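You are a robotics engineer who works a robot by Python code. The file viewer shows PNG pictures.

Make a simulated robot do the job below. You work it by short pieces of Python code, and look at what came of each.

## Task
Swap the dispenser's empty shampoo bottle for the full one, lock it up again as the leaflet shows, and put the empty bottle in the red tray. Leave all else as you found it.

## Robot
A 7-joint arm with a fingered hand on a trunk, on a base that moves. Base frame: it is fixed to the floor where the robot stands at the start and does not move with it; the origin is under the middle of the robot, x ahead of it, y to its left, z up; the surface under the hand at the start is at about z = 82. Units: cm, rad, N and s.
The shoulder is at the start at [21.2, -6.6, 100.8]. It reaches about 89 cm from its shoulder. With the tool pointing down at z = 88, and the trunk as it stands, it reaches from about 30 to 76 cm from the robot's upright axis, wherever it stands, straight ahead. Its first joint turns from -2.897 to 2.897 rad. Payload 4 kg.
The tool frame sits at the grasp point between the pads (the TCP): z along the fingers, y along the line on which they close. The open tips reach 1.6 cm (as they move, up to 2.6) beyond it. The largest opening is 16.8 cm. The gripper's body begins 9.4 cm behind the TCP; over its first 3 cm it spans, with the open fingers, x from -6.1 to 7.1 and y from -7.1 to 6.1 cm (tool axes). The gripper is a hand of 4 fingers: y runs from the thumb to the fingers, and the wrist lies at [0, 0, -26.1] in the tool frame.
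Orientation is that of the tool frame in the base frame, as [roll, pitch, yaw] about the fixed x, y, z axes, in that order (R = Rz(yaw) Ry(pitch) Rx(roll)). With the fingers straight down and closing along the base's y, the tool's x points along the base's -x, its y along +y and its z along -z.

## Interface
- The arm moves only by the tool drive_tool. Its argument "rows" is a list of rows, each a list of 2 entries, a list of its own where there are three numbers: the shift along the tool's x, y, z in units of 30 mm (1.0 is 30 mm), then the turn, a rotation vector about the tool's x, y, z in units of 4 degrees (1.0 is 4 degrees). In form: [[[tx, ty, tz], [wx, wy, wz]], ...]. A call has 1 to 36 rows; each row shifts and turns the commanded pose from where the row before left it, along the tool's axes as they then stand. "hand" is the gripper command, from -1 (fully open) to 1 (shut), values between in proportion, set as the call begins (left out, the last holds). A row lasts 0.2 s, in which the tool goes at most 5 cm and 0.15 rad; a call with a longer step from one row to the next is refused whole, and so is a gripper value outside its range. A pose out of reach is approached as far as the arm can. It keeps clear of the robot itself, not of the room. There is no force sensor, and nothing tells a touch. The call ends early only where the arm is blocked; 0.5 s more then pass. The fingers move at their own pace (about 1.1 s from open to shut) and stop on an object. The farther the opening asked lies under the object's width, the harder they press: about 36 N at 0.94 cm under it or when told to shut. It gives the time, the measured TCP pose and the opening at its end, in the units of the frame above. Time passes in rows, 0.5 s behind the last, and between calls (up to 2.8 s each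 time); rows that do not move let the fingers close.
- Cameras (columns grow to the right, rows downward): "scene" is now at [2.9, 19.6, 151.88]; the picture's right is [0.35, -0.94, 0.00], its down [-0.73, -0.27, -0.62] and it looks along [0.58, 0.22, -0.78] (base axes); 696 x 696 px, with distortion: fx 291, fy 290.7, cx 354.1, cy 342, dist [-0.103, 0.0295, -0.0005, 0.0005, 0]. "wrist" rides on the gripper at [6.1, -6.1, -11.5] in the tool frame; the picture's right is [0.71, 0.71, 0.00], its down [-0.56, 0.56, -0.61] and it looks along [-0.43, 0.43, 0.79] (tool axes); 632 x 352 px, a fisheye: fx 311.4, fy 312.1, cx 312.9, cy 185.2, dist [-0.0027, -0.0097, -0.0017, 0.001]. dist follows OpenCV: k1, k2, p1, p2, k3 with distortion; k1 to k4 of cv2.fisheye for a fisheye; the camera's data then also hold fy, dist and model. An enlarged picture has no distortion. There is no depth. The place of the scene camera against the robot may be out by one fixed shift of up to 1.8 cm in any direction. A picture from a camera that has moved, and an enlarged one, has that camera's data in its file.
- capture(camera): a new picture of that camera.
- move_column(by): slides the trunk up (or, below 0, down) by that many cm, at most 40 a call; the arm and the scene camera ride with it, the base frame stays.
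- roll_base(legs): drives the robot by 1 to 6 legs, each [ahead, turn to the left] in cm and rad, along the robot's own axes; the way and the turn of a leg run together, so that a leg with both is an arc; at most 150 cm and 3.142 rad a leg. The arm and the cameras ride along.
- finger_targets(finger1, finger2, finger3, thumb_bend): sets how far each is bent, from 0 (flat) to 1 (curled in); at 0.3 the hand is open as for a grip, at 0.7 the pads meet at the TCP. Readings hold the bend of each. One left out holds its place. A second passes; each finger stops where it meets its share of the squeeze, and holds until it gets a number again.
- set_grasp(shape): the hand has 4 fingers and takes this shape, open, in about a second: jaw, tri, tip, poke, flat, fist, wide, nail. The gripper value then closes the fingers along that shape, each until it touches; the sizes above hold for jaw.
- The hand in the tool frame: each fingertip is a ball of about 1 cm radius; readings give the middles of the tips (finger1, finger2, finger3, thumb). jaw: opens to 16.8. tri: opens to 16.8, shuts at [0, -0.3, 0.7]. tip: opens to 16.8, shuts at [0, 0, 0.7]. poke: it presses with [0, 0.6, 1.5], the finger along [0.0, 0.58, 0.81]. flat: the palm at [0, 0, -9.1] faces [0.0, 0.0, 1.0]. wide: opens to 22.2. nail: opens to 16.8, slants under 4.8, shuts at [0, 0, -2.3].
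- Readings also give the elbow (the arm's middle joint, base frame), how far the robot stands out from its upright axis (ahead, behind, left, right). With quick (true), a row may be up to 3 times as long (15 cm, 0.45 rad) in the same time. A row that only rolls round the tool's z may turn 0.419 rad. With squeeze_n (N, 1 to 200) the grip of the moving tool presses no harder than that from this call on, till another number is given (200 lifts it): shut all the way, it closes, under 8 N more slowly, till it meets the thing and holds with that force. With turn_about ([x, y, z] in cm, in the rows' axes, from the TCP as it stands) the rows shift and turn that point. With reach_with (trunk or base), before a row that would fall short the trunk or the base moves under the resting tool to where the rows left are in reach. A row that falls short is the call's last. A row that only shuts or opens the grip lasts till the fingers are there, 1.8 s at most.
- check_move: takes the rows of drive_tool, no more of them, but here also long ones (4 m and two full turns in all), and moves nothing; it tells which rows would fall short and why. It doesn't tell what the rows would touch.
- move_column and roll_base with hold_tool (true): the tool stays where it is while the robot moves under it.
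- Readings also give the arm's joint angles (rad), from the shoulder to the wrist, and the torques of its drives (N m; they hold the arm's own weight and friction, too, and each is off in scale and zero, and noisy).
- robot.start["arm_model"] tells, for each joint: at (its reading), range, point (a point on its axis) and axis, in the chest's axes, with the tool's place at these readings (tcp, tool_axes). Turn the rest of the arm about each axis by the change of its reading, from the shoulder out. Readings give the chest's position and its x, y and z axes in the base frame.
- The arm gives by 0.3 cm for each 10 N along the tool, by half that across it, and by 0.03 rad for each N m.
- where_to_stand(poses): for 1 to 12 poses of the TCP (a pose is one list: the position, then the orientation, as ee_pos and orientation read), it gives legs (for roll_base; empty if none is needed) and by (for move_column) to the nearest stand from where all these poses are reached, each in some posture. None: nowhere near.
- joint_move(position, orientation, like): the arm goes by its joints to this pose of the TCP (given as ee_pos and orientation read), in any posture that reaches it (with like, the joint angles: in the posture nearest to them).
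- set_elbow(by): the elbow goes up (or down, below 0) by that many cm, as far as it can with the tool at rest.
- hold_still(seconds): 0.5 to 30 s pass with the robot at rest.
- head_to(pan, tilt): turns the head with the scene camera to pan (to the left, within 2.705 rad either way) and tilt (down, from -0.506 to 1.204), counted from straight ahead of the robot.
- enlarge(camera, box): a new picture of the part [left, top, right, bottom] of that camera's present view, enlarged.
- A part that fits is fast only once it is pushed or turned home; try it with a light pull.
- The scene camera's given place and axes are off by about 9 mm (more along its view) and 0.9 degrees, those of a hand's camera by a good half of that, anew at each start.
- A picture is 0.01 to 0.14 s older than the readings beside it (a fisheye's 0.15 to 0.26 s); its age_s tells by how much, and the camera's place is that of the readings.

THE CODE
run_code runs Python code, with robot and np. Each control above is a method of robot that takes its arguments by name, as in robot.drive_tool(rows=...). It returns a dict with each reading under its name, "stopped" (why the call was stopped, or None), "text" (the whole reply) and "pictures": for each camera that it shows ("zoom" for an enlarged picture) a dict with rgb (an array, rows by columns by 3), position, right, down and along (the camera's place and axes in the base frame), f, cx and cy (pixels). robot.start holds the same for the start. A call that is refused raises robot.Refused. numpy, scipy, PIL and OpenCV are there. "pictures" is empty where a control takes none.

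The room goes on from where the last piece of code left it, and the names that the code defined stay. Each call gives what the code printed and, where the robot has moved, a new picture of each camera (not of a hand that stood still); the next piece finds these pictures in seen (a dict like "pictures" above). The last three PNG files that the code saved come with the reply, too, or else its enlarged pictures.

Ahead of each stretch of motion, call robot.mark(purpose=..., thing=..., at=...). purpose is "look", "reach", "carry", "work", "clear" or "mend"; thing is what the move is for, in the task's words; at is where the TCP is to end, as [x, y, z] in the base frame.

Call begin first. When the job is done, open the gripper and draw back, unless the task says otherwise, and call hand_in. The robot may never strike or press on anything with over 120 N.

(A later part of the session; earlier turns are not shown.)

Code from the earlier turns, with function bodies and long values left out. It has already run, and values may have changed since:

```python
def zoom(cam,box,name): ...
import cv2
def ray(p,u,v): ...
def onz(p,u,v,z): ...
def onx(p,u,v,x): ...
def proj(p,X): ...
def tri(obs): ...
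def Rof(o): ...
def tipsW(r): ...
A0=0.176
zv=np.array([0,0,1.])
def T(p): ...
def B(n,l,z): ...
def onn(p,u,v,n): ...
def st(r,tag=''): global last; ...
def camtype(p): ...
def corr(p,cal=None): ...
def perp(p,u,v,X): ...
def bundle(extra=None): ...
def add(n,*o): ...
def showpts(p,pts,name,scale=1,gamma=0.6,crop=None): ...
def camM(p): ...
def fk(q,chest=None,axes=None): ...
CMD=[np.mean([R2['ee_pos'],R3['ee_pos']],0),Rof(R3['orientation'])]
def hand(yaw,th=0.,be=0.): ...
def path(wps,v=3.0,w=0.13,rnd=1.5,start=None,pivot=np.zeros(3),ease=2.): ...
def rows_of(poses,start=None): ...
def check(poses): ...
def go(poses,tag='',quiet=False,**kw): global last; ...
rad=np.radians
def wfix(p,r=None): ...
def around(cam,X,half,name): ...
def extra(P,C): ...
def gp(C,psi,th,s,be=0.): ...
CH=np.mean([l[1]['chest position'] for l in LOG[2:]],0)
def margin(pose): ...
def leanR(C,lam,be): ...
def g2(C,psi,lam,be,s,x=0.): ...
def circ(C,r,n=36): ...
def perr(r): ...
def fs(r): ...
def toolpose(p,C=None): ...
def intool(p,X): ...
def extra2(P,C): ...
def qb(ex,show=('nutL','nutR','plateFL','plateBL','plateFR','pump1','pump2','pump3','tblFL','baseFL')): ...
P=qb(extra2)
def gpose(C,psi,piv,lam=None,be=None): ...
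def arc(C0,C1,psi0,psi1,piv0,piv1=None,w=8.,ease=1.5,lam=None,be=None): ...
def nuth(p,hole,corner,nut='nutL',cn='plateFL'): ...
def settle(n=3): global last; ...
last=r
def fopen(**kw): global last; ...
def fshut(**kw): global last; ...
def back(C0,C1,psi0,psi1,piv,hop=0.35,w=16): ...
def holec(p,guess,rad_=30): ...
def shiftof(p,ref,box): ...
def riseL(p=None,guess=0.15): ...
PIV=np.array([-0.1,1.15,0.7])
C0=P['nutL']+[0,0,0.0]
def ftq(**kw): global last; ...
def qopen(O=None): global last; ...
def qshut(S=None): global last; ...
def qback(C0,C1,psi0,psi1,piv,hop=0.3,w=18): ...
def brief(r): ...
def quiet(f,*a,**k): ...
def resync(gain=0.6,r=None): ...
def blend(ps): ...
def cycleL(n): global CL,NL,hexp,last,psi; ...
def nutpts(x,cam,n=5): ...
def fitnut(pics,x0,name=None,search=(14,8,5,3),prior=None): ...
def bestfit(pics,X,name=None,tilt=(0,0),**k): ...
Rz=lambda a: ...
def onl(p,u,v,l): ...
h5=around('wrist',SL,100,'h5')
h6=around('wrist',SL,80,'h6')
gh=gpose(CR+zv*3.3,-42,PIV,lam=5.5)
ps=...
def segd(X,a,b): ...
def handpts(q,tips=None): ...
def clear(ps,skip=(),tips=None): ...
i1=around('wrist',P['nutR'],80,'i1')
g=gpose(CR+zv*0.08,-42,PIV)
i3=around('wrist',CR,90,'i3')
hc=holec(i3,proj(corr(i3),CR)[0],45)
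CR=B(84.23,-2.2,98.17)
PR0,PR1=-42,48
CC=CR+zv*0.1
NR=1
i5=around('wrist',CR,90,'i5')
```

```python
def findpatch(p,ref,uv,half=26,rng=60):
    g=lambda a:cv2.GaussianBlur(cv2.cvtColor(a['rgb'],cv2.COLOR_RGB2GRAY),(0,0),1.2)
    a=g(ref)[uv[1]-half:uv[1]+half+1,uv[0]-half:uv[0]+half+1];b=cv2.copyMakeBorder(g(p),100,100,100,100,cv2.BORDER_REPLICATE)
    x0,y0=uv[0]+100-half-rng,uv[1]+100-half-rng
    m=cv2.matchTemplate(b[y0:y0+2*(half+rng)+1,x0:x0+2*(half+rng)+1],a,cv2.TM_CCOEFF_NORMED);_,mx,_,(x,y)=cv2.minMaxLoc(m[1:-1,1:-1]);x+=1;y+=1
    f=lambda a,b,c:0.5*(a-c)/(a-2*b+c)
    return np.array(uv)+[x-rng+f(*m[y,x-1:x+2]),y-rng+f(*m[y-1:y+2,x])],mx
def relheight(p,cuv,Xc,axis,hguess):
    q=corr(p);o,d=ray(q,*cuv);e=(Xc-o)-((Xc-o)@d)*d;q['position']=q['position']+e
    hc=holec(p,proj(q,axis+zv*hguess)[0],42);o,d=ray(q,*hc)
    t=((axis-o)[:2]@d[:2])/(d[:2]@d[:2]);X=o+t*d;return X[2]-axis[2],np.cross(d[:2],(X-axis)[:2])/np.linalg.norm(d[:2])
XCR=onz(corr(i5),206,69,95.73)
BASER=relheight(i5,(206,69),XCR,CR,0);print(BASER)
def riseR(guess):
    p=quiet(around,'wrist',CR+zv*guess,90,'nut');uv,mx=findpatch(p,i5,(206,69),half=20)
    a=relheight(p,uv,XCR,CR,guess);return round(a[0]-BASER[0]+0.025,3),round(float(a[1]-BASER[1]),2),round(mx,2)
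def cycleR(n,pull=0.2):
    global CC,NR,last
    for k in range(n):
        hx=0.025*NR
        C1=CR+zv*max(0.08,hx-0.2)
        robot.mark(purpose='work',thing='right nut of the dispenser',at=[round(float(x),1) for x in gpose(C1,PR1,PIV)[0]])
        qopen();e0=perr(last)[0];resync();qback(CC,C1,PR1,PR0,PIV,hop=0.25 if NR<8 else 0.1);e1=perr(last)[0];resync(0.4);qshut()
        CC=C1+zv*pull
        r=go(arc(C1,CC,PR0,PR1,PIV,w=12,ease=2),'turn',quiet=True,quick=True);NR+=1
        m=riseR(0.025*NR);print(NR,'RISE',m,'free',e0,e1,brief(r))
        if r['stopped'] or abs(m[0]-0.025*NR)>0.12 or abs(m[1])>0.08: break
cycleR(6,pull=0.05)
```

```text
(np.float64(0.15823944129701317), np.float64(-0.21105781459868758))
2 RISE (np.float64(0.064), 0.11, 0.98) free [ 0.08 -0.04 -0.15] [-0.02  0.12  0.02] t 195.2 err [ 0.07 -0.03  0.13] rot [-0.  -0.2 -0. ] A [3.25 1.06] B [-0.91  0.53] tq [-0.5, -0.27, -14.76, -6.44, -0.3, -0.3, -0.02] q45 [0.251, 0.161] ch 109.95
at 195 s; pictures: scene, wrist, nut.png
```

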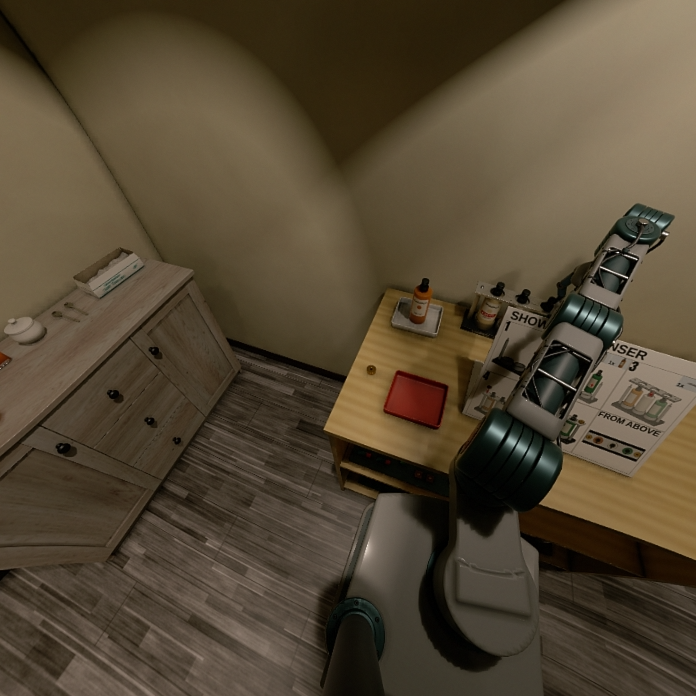

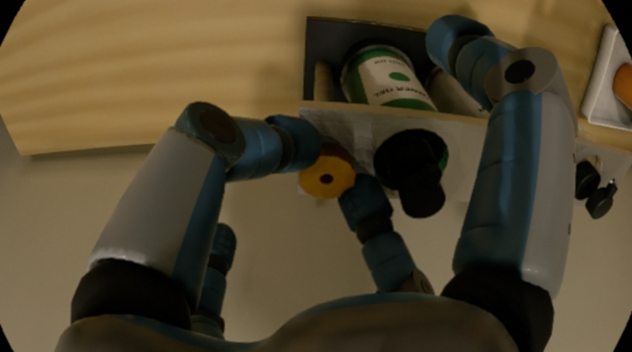

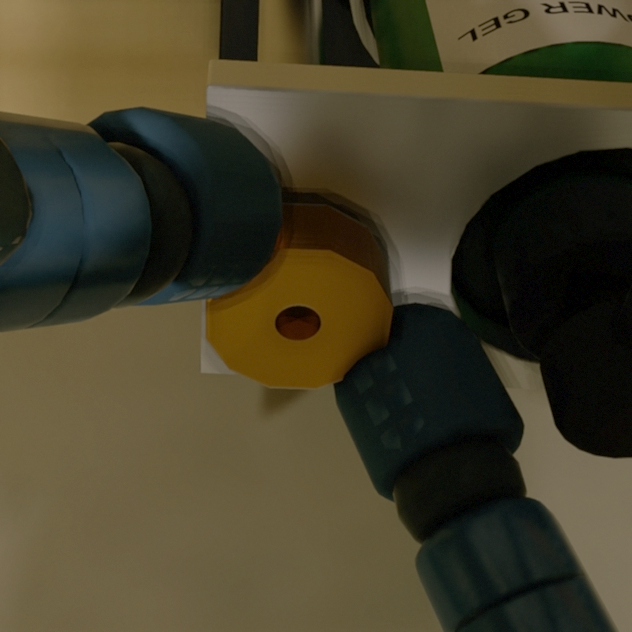

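```python
def cycleR(n,pull=0.2,tol=0.2):
    global CC,NR,last
    for k in range(n):
        hx=0.025*NR
        C1=CR+zv*max(0.08,hx-0.15)
        robot.mark(purpose='work',thing='right nut of the dispenser',at=[round(float(x),1) for x in gpose(C1,PR1,PIV)[0]])
        qopen();e0=perr(last)[0];resync();qback(CC,C1,PR1,PR0,PIV,hop=0.25 if NR<8 else 0.1);e1=perr(last)[0];resync(0.4);qshut()
        CC=C1+zv*pull
        r=go(arc(C1,CC,PR0,PR1,PIV,w=12,ease=2),'turn',quiet=True,quick=True);NR+=1
        m=riseR(0.025*NR);print(NR,'RISE',m,'free',e0,e1,brief(r))
        if r['stopped'] or abs(m[0]-0.025*NR)>tol or abs(m[1])>0.3: break
cycleR(12,pull=0.05)
```

```text
3 RISE (np.float64(0.051), 0.07, 0.98) free [ 0.04 -0.01  0.05] [ 0.03 -0.    0.12] t 202.4 err [ 0.11 -0.13  0.2 ] rot [ 0.1 -0.4 -0.1] A [3.13 0.93] B [-0.93  0.77] tq [0.37, 0.81, -11.96, -3.83, -0.08, 1.61, -0.04] q45 [0.234, 0.171] ch 110.13
4 RISE (np.float64(0.033), 0.13, 0.98) free [-0.08 -0.07  0.1 ] [-0.1  -0.12  0.07] t 209.4 err [ 0.18 -0.13  0.05] rot [ 0.1 -0.1 -0.1] A [3.22 0.95] B [-0.83  0.54] tq [-1.06, -1.48, -12.35, -4.3, -0.44, 1.79, -0.11] q45 [0.295, 0.182] ch 109.79
5 RISE (np.float64(0.068), 0.01, 0.99) free [-0.01  0.   -0.14] [ 0.08 -0.16  0.16] t 216.3 err [ 0.15  0.14 -0.  ] rot [-0.3 -0.2 -0.2] A [3.01 0.88] B [-1.1   0.57] tq [0.11, 1.06, -12.05, -4.41, 0.15, 1.92, -0.13] q45 [0.321, 0.161] ch 109.79
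6 RISE (np.float64(0.049), 0.07, 0.98) free [ 0.04 -0.01  0.12] [-0.04 -0.02  0.  ] t 223.1 err [ 0.22 -0.14 -0.02] rot [ 0.2 -0.5 -0.1] A [3.25 1.09] B [-0.8   0.68] tq [0.11, -0.56, -12.82, -4.34, -0.02, 1.46, -0.11] q45 [0.328, 0.269] ch 109.24
7 RISE (np.float64(0.083), -0.06, 0.97) free [-0.09  0.02 -0.08] [-0.03 -0.    0.06] t 229.3 err [0.31 0.03 0.04] rot [-0.1  0.  -0.2] A [3.   0.94] B [-1.08  0.9 ] tq [1.38, 0.85, -12.01, -4.68, 0.27, 1.16, -0.11] q45 [0.384, 0.22] ch 109.28
8 RISE (np.float64(0.187), -0.0, 0.98) free [ 0.02 -0.03  0.05] [-0.06  0.07  0.  ] t 235.7 err [ 0.15  0.04 -0.  ] rot [ 0.3 -0.3  0.3] A [2.99 0.91] B [-1.21  0.92] tq [1.63, 1.16, -12.11, -4.64, 0.35, 0.88, -0.11] q45 [0.332, 0.241] ch 109.28
9 RISE (np.float64(0.169), 0.08, 0.99) free [ 0.09 -0.   -0.01] [ 0.04 -0.02  0.01] t 242.4 err [ 0.14 -0.18  0.12] rot [ 0.1 -0.4  0.3] A [3.12 0.92] B [-0.88  0.67] tq [0.27, 0.28, -12.49, -3.97, -0.05, 1.04, -0.05] q45 [0.346, 0.253] ch 109.55
10 RISE (np.float64(0.25), 0.17, 0.97) free [-0.13 -0.04 -0.03] [-0.02 -0.01 -0.04] t 249.6 err [ 0.15 -0.03  0.22] rot [0.2 0.2 0.3] A [3.14 0.93] B [-0.9   0.53] tq [-0.36, -0.06, -11.95, -5.69, -0.03, 0.45, -0.12] q45 [0.421, 0.298] ch 109.11
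11 RISE (np.float64(0.18), 0.06, 1.0) free [ 0.15 -0.02  0.21] [-0.09 -0.07 -0.08] t 256.3 err [ 0.08 -0.17 -0.04] rot [ 0.1 -0.4 -0.1] A [3.12 0.88] B [-0.89  0.79] tq [-0.28, 0.35, -11.83, -4.51, 0.05, 1.58, -0.14] q45 [0.379, 0.342] ch 109.1
12 RISE (np.float64(0.217), 0.03, 0.99) free [-0.13  0.04 -0.11] [-0.01 -0.1  -0.07] t 263.0 err [0.12 0.01 0.  ] rot [0.2 0.  0.1] A [3.   0.97] B [-1.03  0.63] tq [0.4, -0.56, -13.52, -5.15, -0.25, 0.51, -0.03] q45 [0.407, 0.316] ch 109.1
13 RISE (np.float64(0.208), 0.08, 0.99) free [0.13 0.14 0.14] [ 0.06 -0.15 -0.03] t 269.5 err [ 0.13 -0.24 -0.08] rot [ 0.  -0.1  0.5] A [3.08 0.8 ] B [-0.86  0.6 ] tq [0.0, 0.62, -12.36, -4.91, 0.04, 1.22, -0.15] q45 [0.414, 0.312] ch 109.1
14 RISE (np.float64(0.281), 0.09, 1.0) free [ 0.04 -0.18  0.01] [ 0.05 -0.11 -0.07] t 276.0 err [ 0.01 -0.09  0.04] rot [-0.2 -0.2  0.1] A [3.13 0.87] B [-0.94  0.65] tq [-0.21, -0.51, -11.99, -4.62, -0.1, 1.81, -0.09] q45 [0.421, 0.328] ch 109.12
at 276 s; pictures: scene, wrist, nut.png
```

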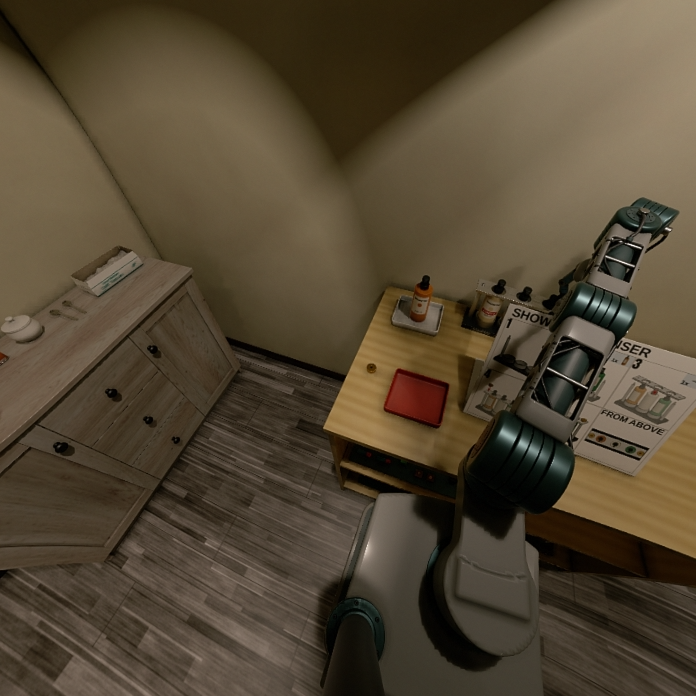

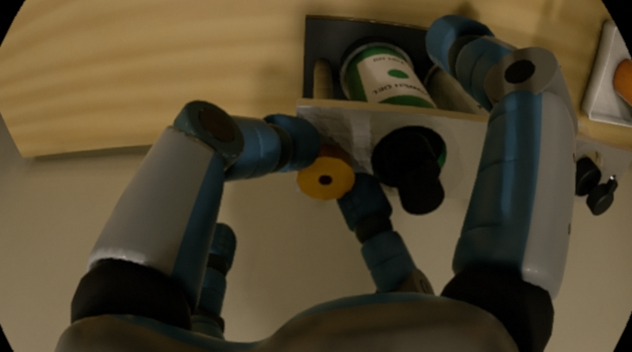

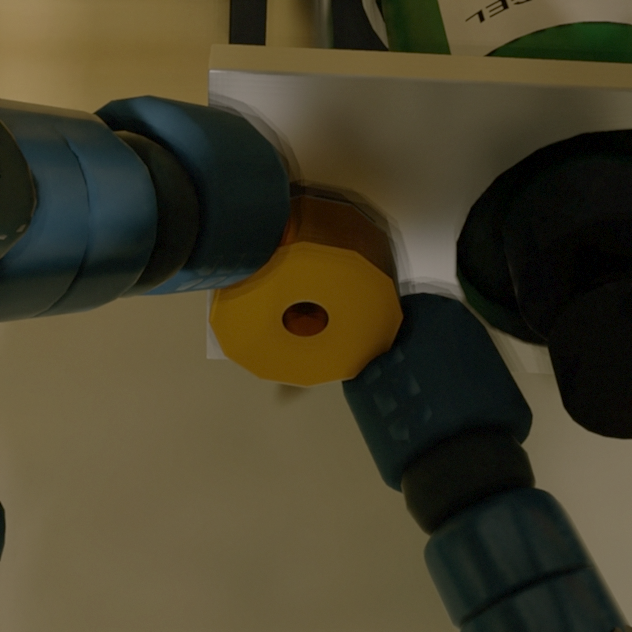

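```python
def lastR(n):
    global CC,NR,last
    for k in range(n):
        C1=CR+zv*(0.025*NR-0.2)
        robot.mark(purpose='work',thing='right nut of the dispenser',at=[round(float(x),1) for x in gpose(C1,PR1,PIV)[0]])
        qopen();resync();qback(CC,C1,PR1,PR0,PIV,hop=0.1);resync(0.4);qshut()
        CC=C1+zv*0.55
        ps=arc(C1,C1,PR0,PR1,PIV,w=10,ease=2);m_=len(ps)
        ps=[(p+zv*0.55*((i+1)/m_)**2,Rm) for i,(p,Rm) in enumerate(ps)]
        r=go(ps,'turn',quiet=True,quick=True);NR+=1
        m=riseR(0.025*NR+0.1);print(NR,'RISE',m,brief(r))
        if r['stopped'] or m[0]>0.021*NR+0.18 or abs(m[1]-0.06)>0.2: break
lastR(4)
```

```text
15 RISE (np.float64(0.32), 0.09, 0.99) t 282.8 err [ 0.08 -0.09 -0.32] rot [-0.1  0.  -0.2] A [3.18 1.03] B [-0.92  0.54] tq [-0.4, 0.1, -14.33, -6.31, -0.01, 1.36, -0.13] q45 [0.438, 0.309] ch 109.12
16 RISE (np.float64(0.335), 0.08, 0.99) t 289.3 err [ 0.09  0.03 -0.31] rot [0.2 0.2 0.1] A [3.02 1.03] B [-0.9   0.59] tq [0.53, 0.19, -14.32, -6.86, -0.01, 0.5, -0.02] q45 [0.429, 0.304] ch 109.12
17 RISE (np.float64(0.586), 0.38, 0.99) t 296.0 err [-0.05  0.16 -0.17] rot [0.2 0.2 0.3] A [3.13 0.84] B [-0.88  0.6 ] tq [0.51, 0.0, -12.94, -6.06, 0.03, 0.0, 0.04] q45 [0.422, 0.297] ch 109.12
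at 296 s; pictures: scene, wrist, nut.png
```

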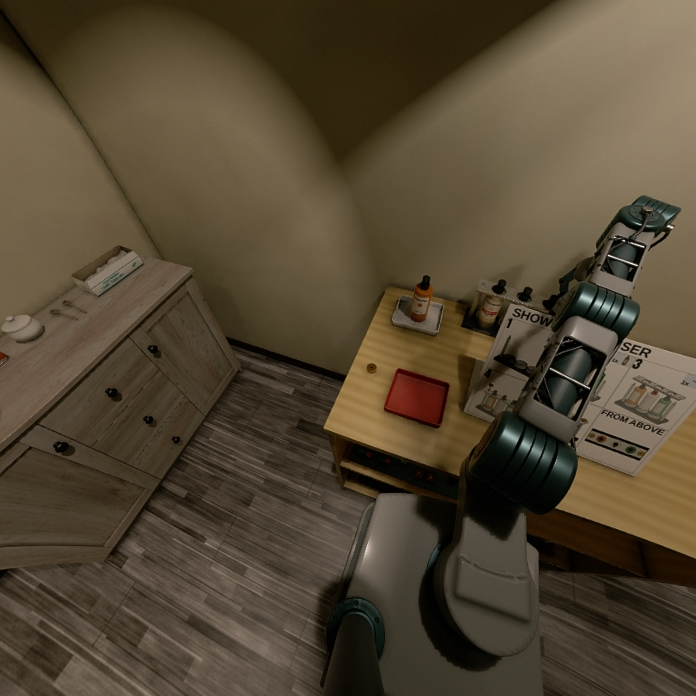

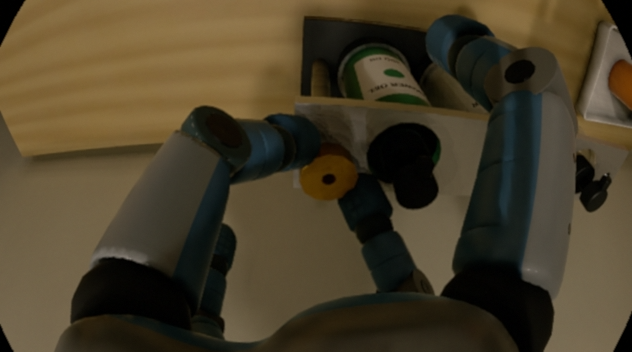

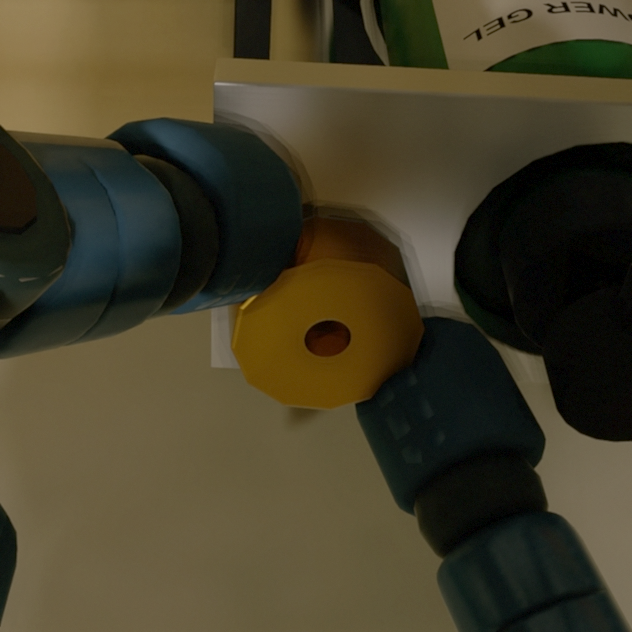

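```python
p=quiet(around,'wrist',CR+zv*0.6,90,'nut');xr=bestfit([p],onz(corr(p),327,339,98.8));NP=intool(p,xr[:3]);print(NP)
resync(0.5)
Rc=CMD[1].copy();cur=CMD[0]+Rc@NP
yawc=np.degrees(np.arctan2(T(Rc[:,1])[1],T(Rc[:,1])[0]));print(yawc)
RT=hand(A0+rad(90),rad(2.5))
SR=B(44,45.3,83.55)
CH[2]=109.3
ps=path([(cur+zv*1.6,Rc,0.5),(B(82.5,-1,103.5),Rc,1.8),(B(80,22,104),Rz(5)@Rc),(B(70,37,103),Rz(22)@Rc),(B(47,45,95),RT),(SR+2.2*zv,RT,2.0)],v=4,pivot=NP,rnd=1.5)
print([round(float(margin(q)),1) for q in ps]);check(ps);clear(ps)
for q in ps[:8]: print(T(q[0]+q[1]@NP).round(2))
```

```text
nut top [84.1  -1.94 99.02] tilt(about n,l) deg [-4.6 -1.4] phase 12.6 n [55] med res 0.46 off []
[0.05  1.126 0.545]
43.71859805096622
[1.5, 1.4, 1.2, 1.2, 1.3, 1.8, 2.7, 3.7, 4.5, 5.0, 5.4, 6.0, 7.2, 8.7, 10.1, 11.4, 13.3, 15.9, 18.6, 21.3, 23.7, 25.8, 27.5, 28.7, 29.5, 30.2, 30.7, 31.1, 31.3]
29 every row is in reach
fingertips at the last pose, as now bent (base frame): [[27.9, 49.9, 85.6], [35.2, 54.3, 85.5], [43.5, 52.6, 85.6], [35.9, 50.4, 85.6]]
{'leaf': (4.8, 10), 'leafL': (4.8, 10), 'full': (6.0, 16), 'p1': (2.7, 11), 'p2': (2.5, 7), 'p3': (0.2, 0), 'wall': 4.1}
[84.07 -2.02 99.1 ]
[84.07 -2.02 99.47]
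[84.06 -2.01 99.98]
[ 83.91  -1.92 100.66]
[ 83.41  -1.52 101.76]
[ 82.73  -0.35 102.91]
[ 82.17   2.39 103.49]
[ 81.73   6.14 103.65]
at 296 s; pictures: scene, wrist, nut.png
```

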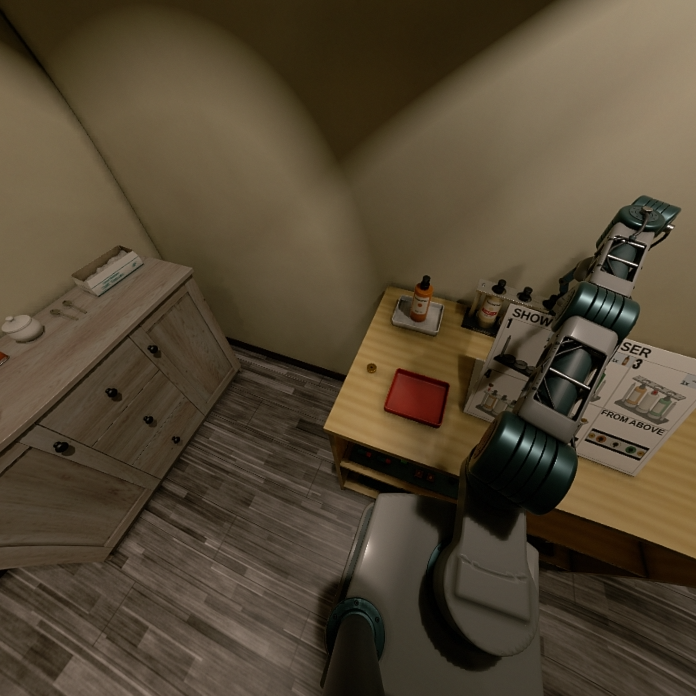

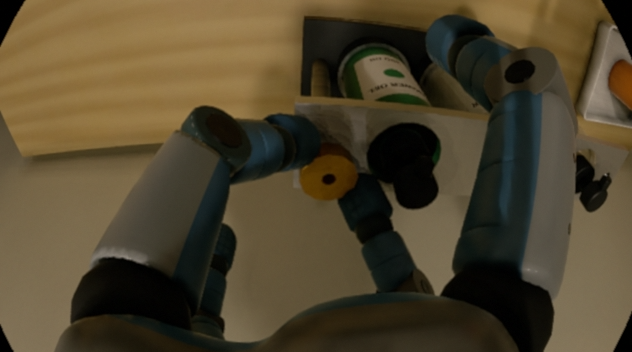

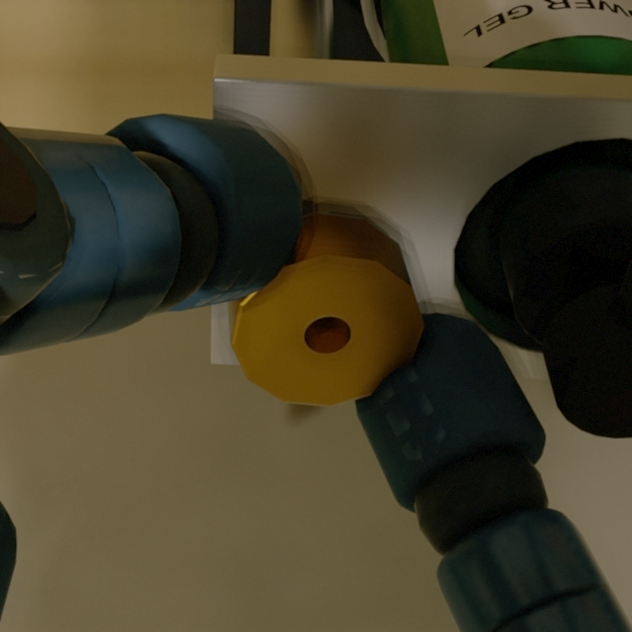

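```python
robot.mark(purpose='carry',thing='right nut of the dispenser',at=[round(float(x),1) for x in SR-RT@NP])
r=go(ps,'carry')
j1=around('wrist',SR+2.2*zv,100,'j1')
j2=around('scene',(P['nutL']+P['nutR'])/2-zv,58,'j2')
j3=around('scene',P['nutR']-zv,20,'j3')
```

```text
carry t 303.6 stop None T [44.24 44.03 86.17] err [ 0.19 -0.12 -0.08] rot [ 0.3 -0.1 -0. ] q [0.08, -1.264, 0.33, 2.154, -0.017, 0.613, -0.377] tq [0.81, -0.12, -7.77, -3.93, -0.11, -0.2, 0.07] tips [[7.87, -0.03, 0.74], [0.01, 3.13, 0.84], [-7.94, -0.09, 0.69], [-0.03, -0.88, 0.6]] chest z 109.09
j1 [230, 75, 430, 275] predicted at [315.2 327.7] f 902.2
j2 [466, 237, 582, 353] predicted at [335.7 361.3] f 1557.4
j3 [547, 288, 587, 328] predicted at [346.1 359.4] f 4126.3
at 304 s; pictures: scene, wrist, j1.png, j2.png, j3.png
```

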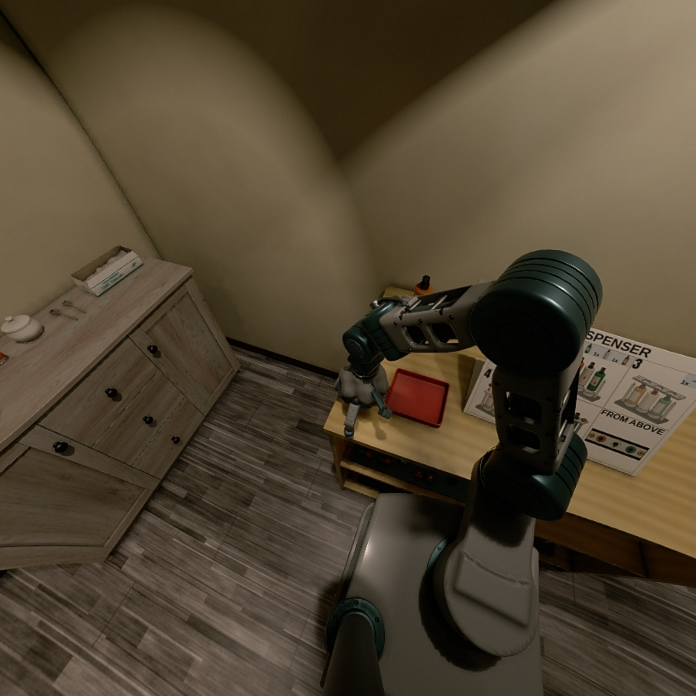

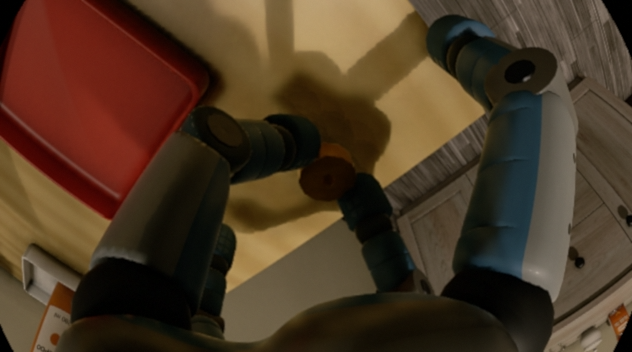

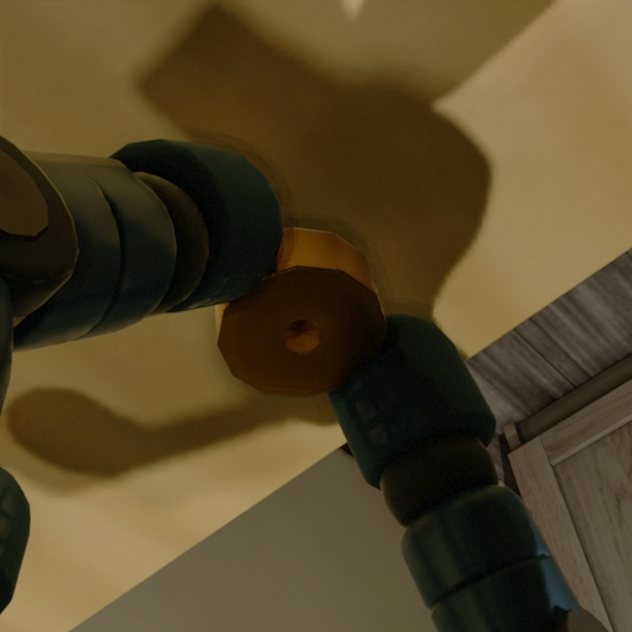

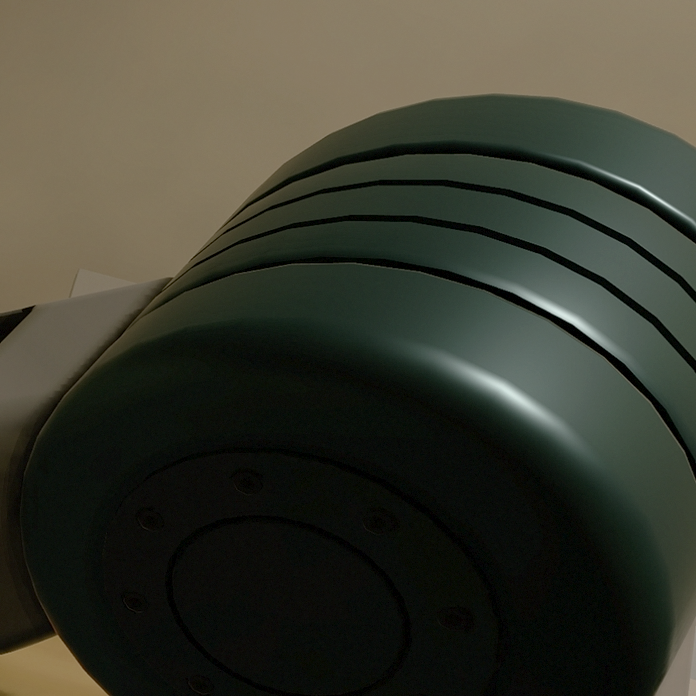

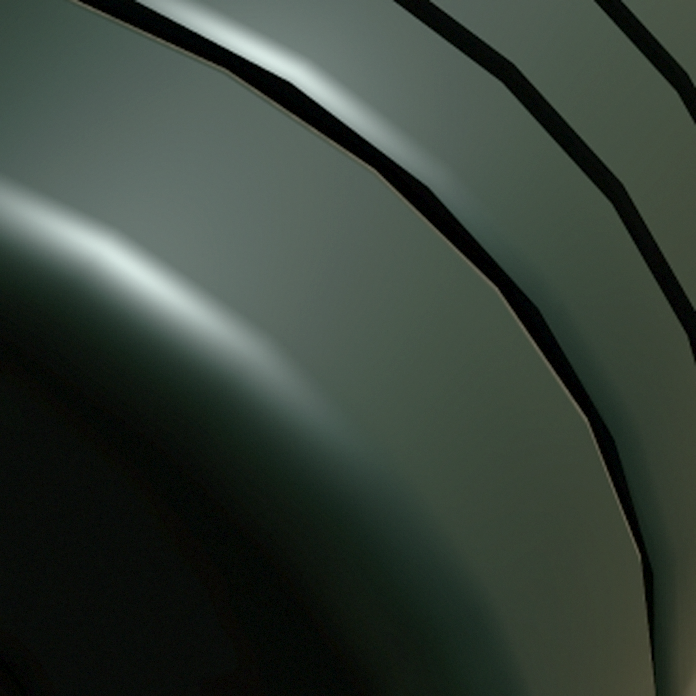

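```python
resync(0.5)
robot.mark(purpose='carry',thing='right nut of the dispenser',at=[round(float(x),1) for x in SR-RT@NP])
r=go(path([(SR-0.03*zv,RT)],v=0.7,pivot=NP),'down')
j4=around('wrist',SR,100,'j4')
```

```text
down t 305.1 stop None T [44.12 44.28 84.01] err [ 0.07  0.13 -0.01] rot [ 0.3 -0.1 -0. ] q [0.075, -1.258, 0.393, 2.157, -0.016, 0.545, -0.377] tq [0.19, -0.25, -8.15, -3.77, -0.05, -0.15, 0.04] tips [[7.87, -0.03, 0.74], [0.01, 3.13, 0.84], [-7.94, -0.09, 0.69], [-0.03, -0.88, 0.6]] chest z 109.09
j4 [227, 75, 427, 275] predicted at [311.9 325.4] f 904.5
at 305 s; pictures: scene, wrist, j4.png
```

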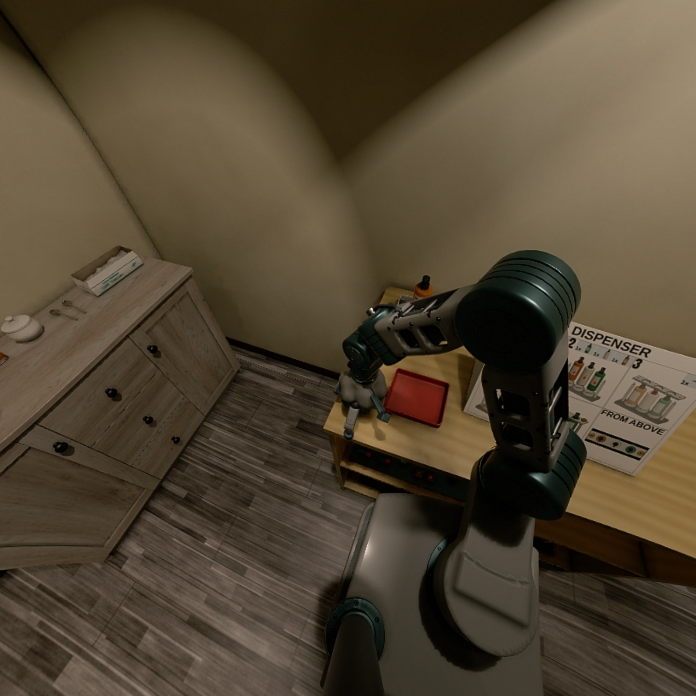

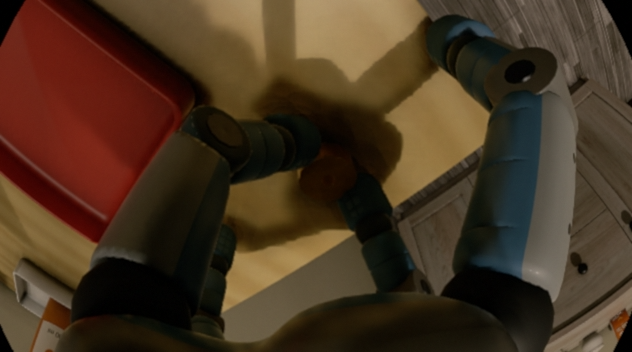

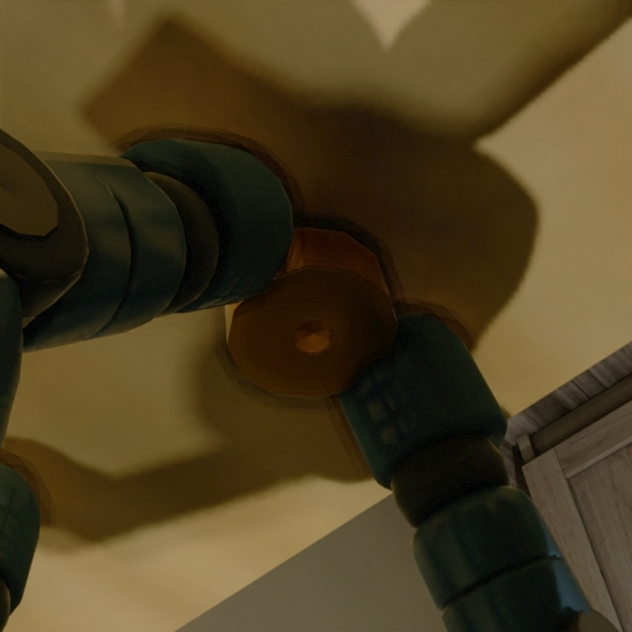

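```python
robot.mark(purpose='clear',thing='right nut of the dispenser',at=[round(float(x),1) for x in CMD[0]+4*zv])
qopen(dict(finger2=0.51,thumb_bend=0.63));fs(last)
j5=around('wrist',SR,100,'j5')
RTR=RT.copy()
resync(0.4)
r=go(path([(CMD[0]+3.5*zv,RT)],v=2),'rise')
j6=around('wrist',SR,80,'j6')
```

```text
306.1 [0.37, 0.51, 0.37, 0.62] [[7.87, -0.03, 0.74], [0.02, 4.84, 0.69], [-7.94, -0.09, 0.69], [-0.04, -2.49, 0.64]] (array([0.04, 0.11, 0.01]), array([ 0.3, -0.2, -0. ])) [0.46, -0.09, -7.68, -3.81, -0.06, -0.07, 0.0]
j5 [226, 75, 426, 275] predicted at [313.2 326.2] f 905.1
rise t 307.4 stop None T [44.03 44.17 87.63] err [-0.03 -0.02  0.11] rot [-0.3 -0.1 -0.1] q [0.066, -1.251, 0.297, 2.138, -0.019, 0.672, -0.374] tq [0.14, 0.46, -6.98, -4.43, -0.05, -0.07, -0.06] tips [[7.87, -0.03, 0.74], [0.02, 4.84, 0.69], [-7.94, -0.09, 0.69], [-0.04, -2.49, 0.64]] chest z 109.04
j6 [244, 62, 404, 222] predicted at [312.4 331. ] f 1134.4
at 307 s; pictures: scene, wrist, j5.png, j6.png
```

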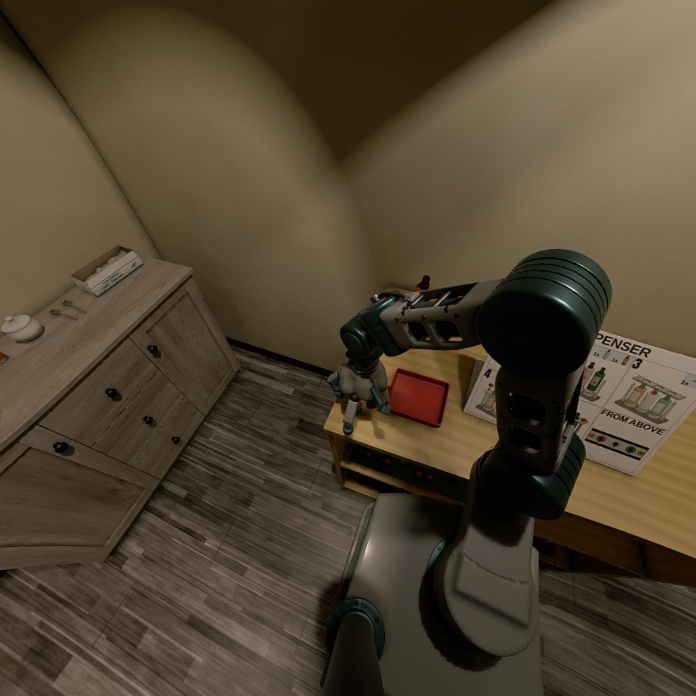

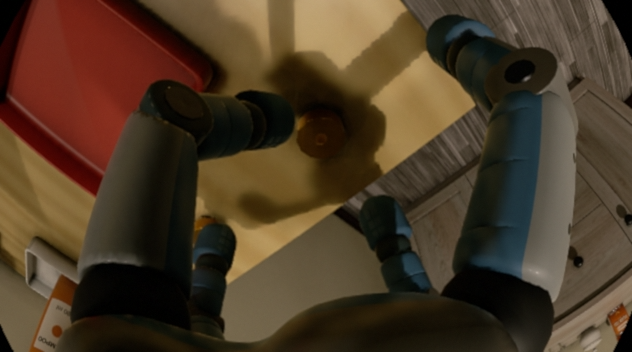

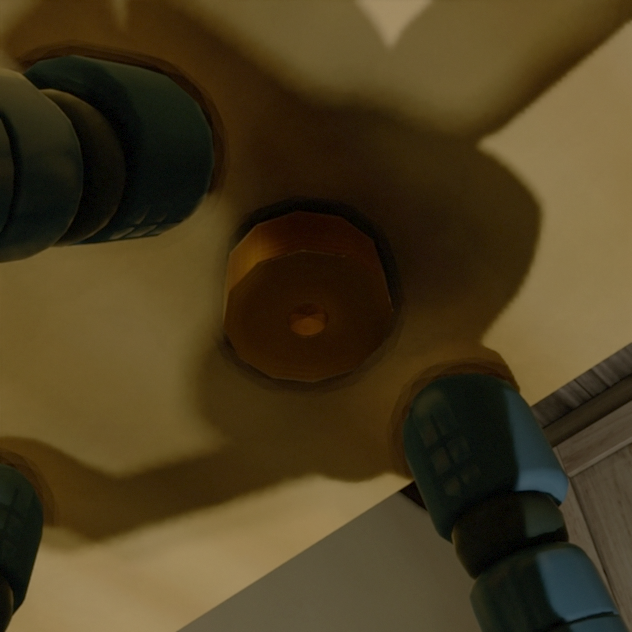

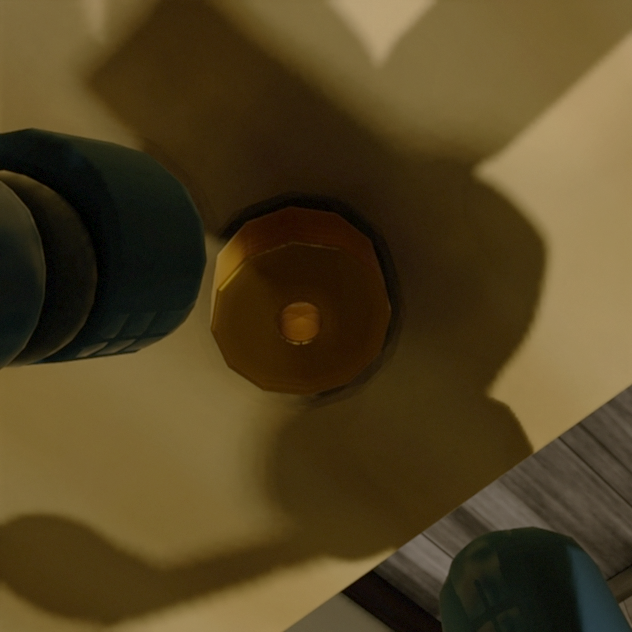

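```python
XR,e=tri([(corr(j5),308,319),(corr(j6),300,323)]);print('right nut on table',T(XR),e,T(onz(corr(j5),308,319,83.45)),T(onz(corr(j6),300,323,83.45)))
XRs=(onz(corr(j5),308,319,83.45)+onz(corr(j6),300,323,83.45))/2;XLs=(onz(corr(h5),315,309,83.45)+onz(corr(h6),308,317,83.45))/2
SLd=C0.copy();SRd=CR.copy();dd=SLd-SRd;AD=np.arctan2(-dd[0],dd[1]);print('AD',AD,np.linalg.norm(dd))
PC=(SLd+SRd)/2;PC[2]=96.6
wv=np.array([np.cos(AD),np.sin(AD),0]);uvv=np.cross(zv,wv)
robot.mark(purpose='reach',thing='top plate of the dispenser',at=[round(float(x),1) for x in PC+zv*1.15])
z0=last['ee_pos'][2];r=st(robot.move_column(by=1.5),'col');CMD[0]=CMD[0]+zv*1.5;resync(0.7);print(r['trunk travel left (down, up)'])
CH[2]=110.5
Z0=np.array([0,0,0.7])
gh=gpose(PC+zv*5.0,45,Z0,lam=4.5,be=0)
ps=path([(B(50,44,99),RT),(B(70,37,105),hand(AD+rad(65),rad(3))),(B(80.5,22,105),gh[1]),(B(82.5,11,104),gh[1]),(gh[0],gh[1],1.5)],v=4,rnd=2)
tj=np.array([[6.6,0,.7],[0,6.6,.7],[-6.6,0,.7],[0,-6.6,.7]])
print([round(float(margin(q)),1) for q in ps]);check(ps);clear(ps,tips=tj)
```

```text
right nut on table [43.965 45.057 83.62 ] [0.05, 0.05] [44.005 45.19  83.45 ] [44.074 45.103 83.45 ]
AD 0.09713071853206035 23.657325062924027
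col t 308.2 stop None T [44.165 44.393 88.94 ] o [3.105, -0.001, -2.968] q [0.103, -1.292, 0.321, 2.11, -0.019, 0.677, -0.368] base [6.96, 15.8, 0.174] chest [6.73, 15.71, 110.67]
[-59.0, 0.0]
[30.5, 29.3, 27.4, 25.3, 23.0, 20.7, 18.1, 15.4, 12.7, 10.6, 9.2, 8.0, 6.9, 5.7, 4.8, 4.2, 3.6, 2.9, 2.0, 1.4, 1.2]
21 every row is in reach
fingertips at the last pose, as now bent (base frame): [[76.0, 29.4, 101.3], [85.2, 28.2, 102.0], [88.2, 19.4, 102.1], [80.5, 22.4, 101.6]]
{'leaf': (5.5, 15), 'leafL': (5.5, 15), 'full': (5.0, 11), 'p1': (2.2, 17), 'p2': (2.3, 16), 'p3': (3.0, 20), 'wall': 2.6}
at 308 s; pictures: scene, wrist
```

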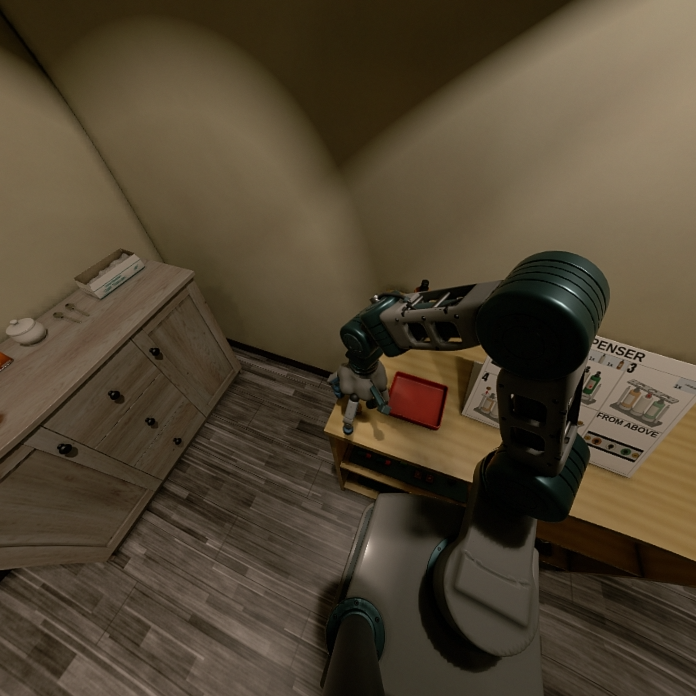

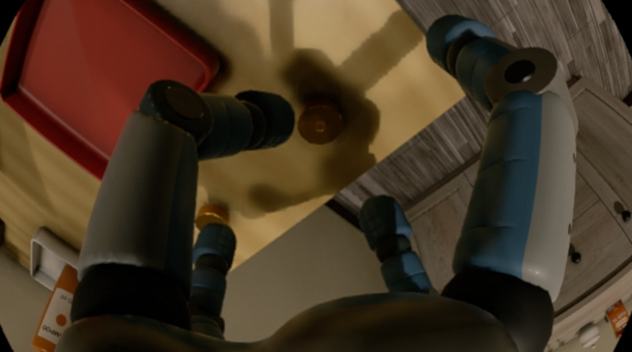

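```python
r=go(ps,'hoverP',hand=-0.35);print(r['shape'],r['gripper_width'])
k1=around('wrist',PC,170,'k1')
k2=around('scene',PC+3*uvv,58,'k2')
```

```text
hoverP t 312.6 stop None T [ 85.08   9.57 102.33] err [-0.03 -0.02  0.03] rot [0.1 0.1 0.2] q [0.182, -0.155, 0.906, 0.641, 0.031, 1.518, -0.768] tq [0.03, 0.38, -12.74, -5.68, 0.08, -0.18, -0.05] tips [[6.67, 0.05, 0.67], [0.04, 6.68, 0.69], [-6.57, 0.05, 0.79], [-0.05, -6.65, 0.71]] chest z 110.66
jaw 11.4
k1 [141, 0, 481, 284] predicted at [319.3 302.9] f 443.1
k2 [452, 240, 568, 356] predicted at [337.4 357.1] f 1578.1
at 313 s; pictures: scene, wrist, k1.png, k2.png
```

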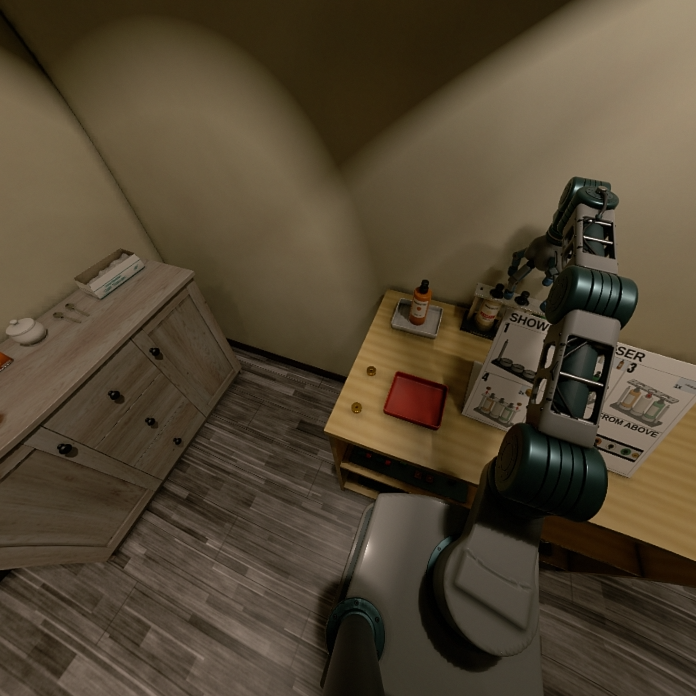

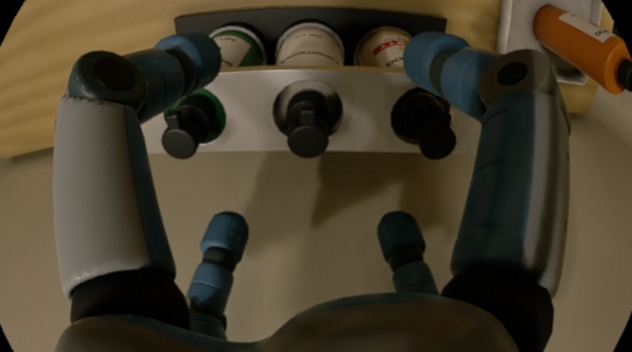

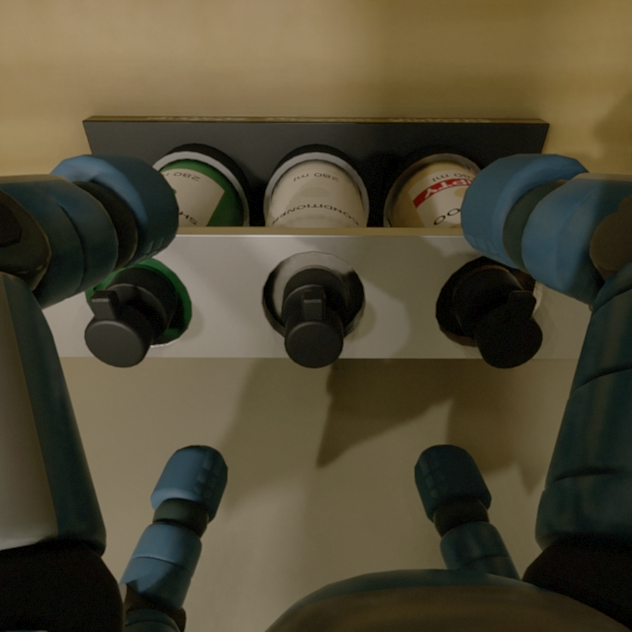

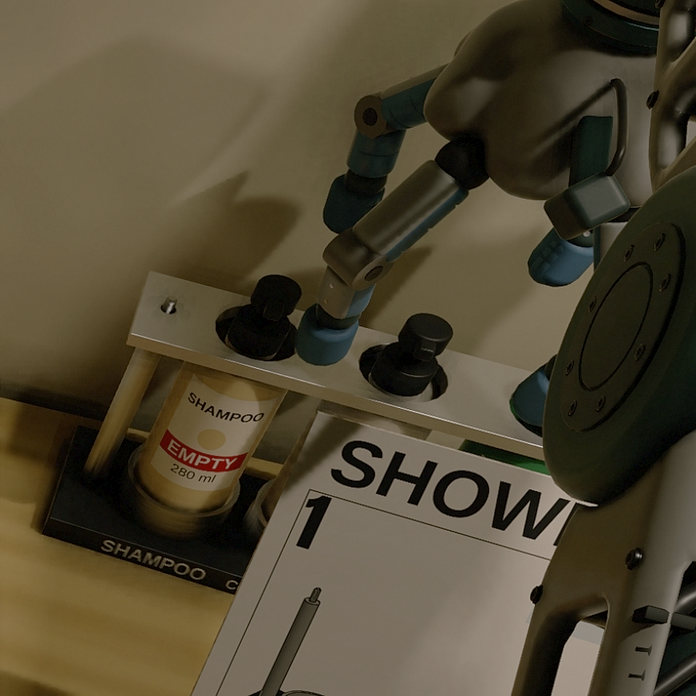

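```python
def D(X): X=np.array(X)-PC*[1,1,0];return np.array([X@wv,X@uvv,X[2]])
q=corr(k1)
for zz in (96.48,96.7):
  print(zz,'front',[D(onz(q,u,v,zz)).round(2) for u,v in [(185,235),(455,236)]],'back',[D(onz(q,u,v,zz)).round(2) for u,v in [(70,357),(570,359)]],'hole',[D(onz(q,u,v,zz)).round(2) for u,v in [(263,296),(365,296),(314,252),(192,300),(436,303)]])
print('base',[D(onz(q,u,v,83.45)).round(2) for u,v in [(83,121),(550,123)]])
print('pumps',[D(onz(q,u,v,99.66)).round(2) for u,v in [(115,343),(313,344),(511,345),(313,299),(103,302),(520,303)]])
```

```text
96.48 front [array([-2.74, -5.05, 96.48]), array([-2.75,  5.09, 96.48])] back [array([  2.91, -11.48,  96.48]), array([ 2.86, 11.54, 96.48])] hole [array([-0.23, -2.33, 96.48]), array([-0.26,  1.89, 96.48]), array([-2.11, -0.21, 96.48]), array([-0.03, -5.3 , 96.48]), array([ 0.04,  4.87, 96.48])]
96.7 front [array([-2.82, -4.98, 96.7 ]), array([-2.84,  5.02, 96.7 ])] back [array([  2.75, -11.33,  96.7 ]), array([ 2.71, 11.39, 96.7 ])] hole [array([-0.35, -2.3 , 96.7 ]), array([-0.38,  1.86, 96.7 ]), array([-2.2, -0.2, 96.7]), array([-0.15, -5.23, 96.7 ]), array([-0.08,  4.81, 96.7 ])]
base [array([ -4.24, -13.6 ,  83.45]), array([-4.27, 13.09, 83.45])]
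pumps [array([-0.01, -7.4 , 99.66]), array([-0.02, -0.21, 99.66]), array([-0.02,  6.98, 99.66]), array([-1.82, -0.2 , 99.66]), array([-1.67, -7.3 , 99.66]), array([-1.72,  6.79, 99.66])]
at 313 s; pictures: none, as the robot has not moved
```

```python
PG=PC+0.02*wv-0.15*uvv;PG[2]=97.02
resync(0.5)
g=gpose(PG,45,Z0,lam=1.0,be=0);print(margin(g))
robot.mark(purpose='reach',thing='top plate of the dispenser',at=[round(float(x),1) for x in g[0]])
r=go(path([g],v=1.3),'downP')
k3=around('wrist',PC,170,'k3');RK3=r
resync(0.4)
r=go([tuple(CMD)],'gripP',hand=1.0);print(r['gripper_width'],r['bend'])
RK4=r
k4=around('wrist',PC,170,'k4')
k5=around('scene',PC+3*uvv,58,'k5')
```

```text
0.8206415355546852
downP t 314.1 stop None T [85.2   9.46 97.78] err [0.04 0.02 0.06] rot [-0.  -0.2  0.2] q [0.169, -0.134, 1.012, 0.599, 0.03, 1.51, -0.773] tq [0.21, 0.29, -12.94, -5.6, 0.08, 0.07, -0.02] tips [[6.67, 0.05, 0.67], [0.04, 6.68, 0.69], [-6.57, 0.05, 0.79], [-0.05, -6.65, 0.71]] chest z 110.66
k3 [146, 0, 486, 324] predicted at [312.5 327.2] f 443.1
gripP t 316.1 stop None T [85.35  9.54 98.28] err [0.17 0.1  0.54] rot [ 0.  -0.5 -0.1] q [0.169, -0.134, 1.007, 0.597, 0.028, 1.511, -0.771] tq [0.16, 0.62, -9.28, -3.32, -0.06, 0.49, 0.0] tips [[4.18, -0.02, 0.5], [-0.02, 4.27, 0.49], [-4.35, 0.02, 0.51], [-0.02, -4.13, 0.57]] chest z 110.61
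7.18 [0.55, 0.54, 0.54, 0.53]
k4 [145, 0, 485, 323] predicted at [312.1 321.1] f 443.1
k5 [452, 240, 568, 356] predicted at [337.  357.3] f 1578.1
at 316 s; pictures: scene, wrist, k3.png, k4.png, k5.png
```

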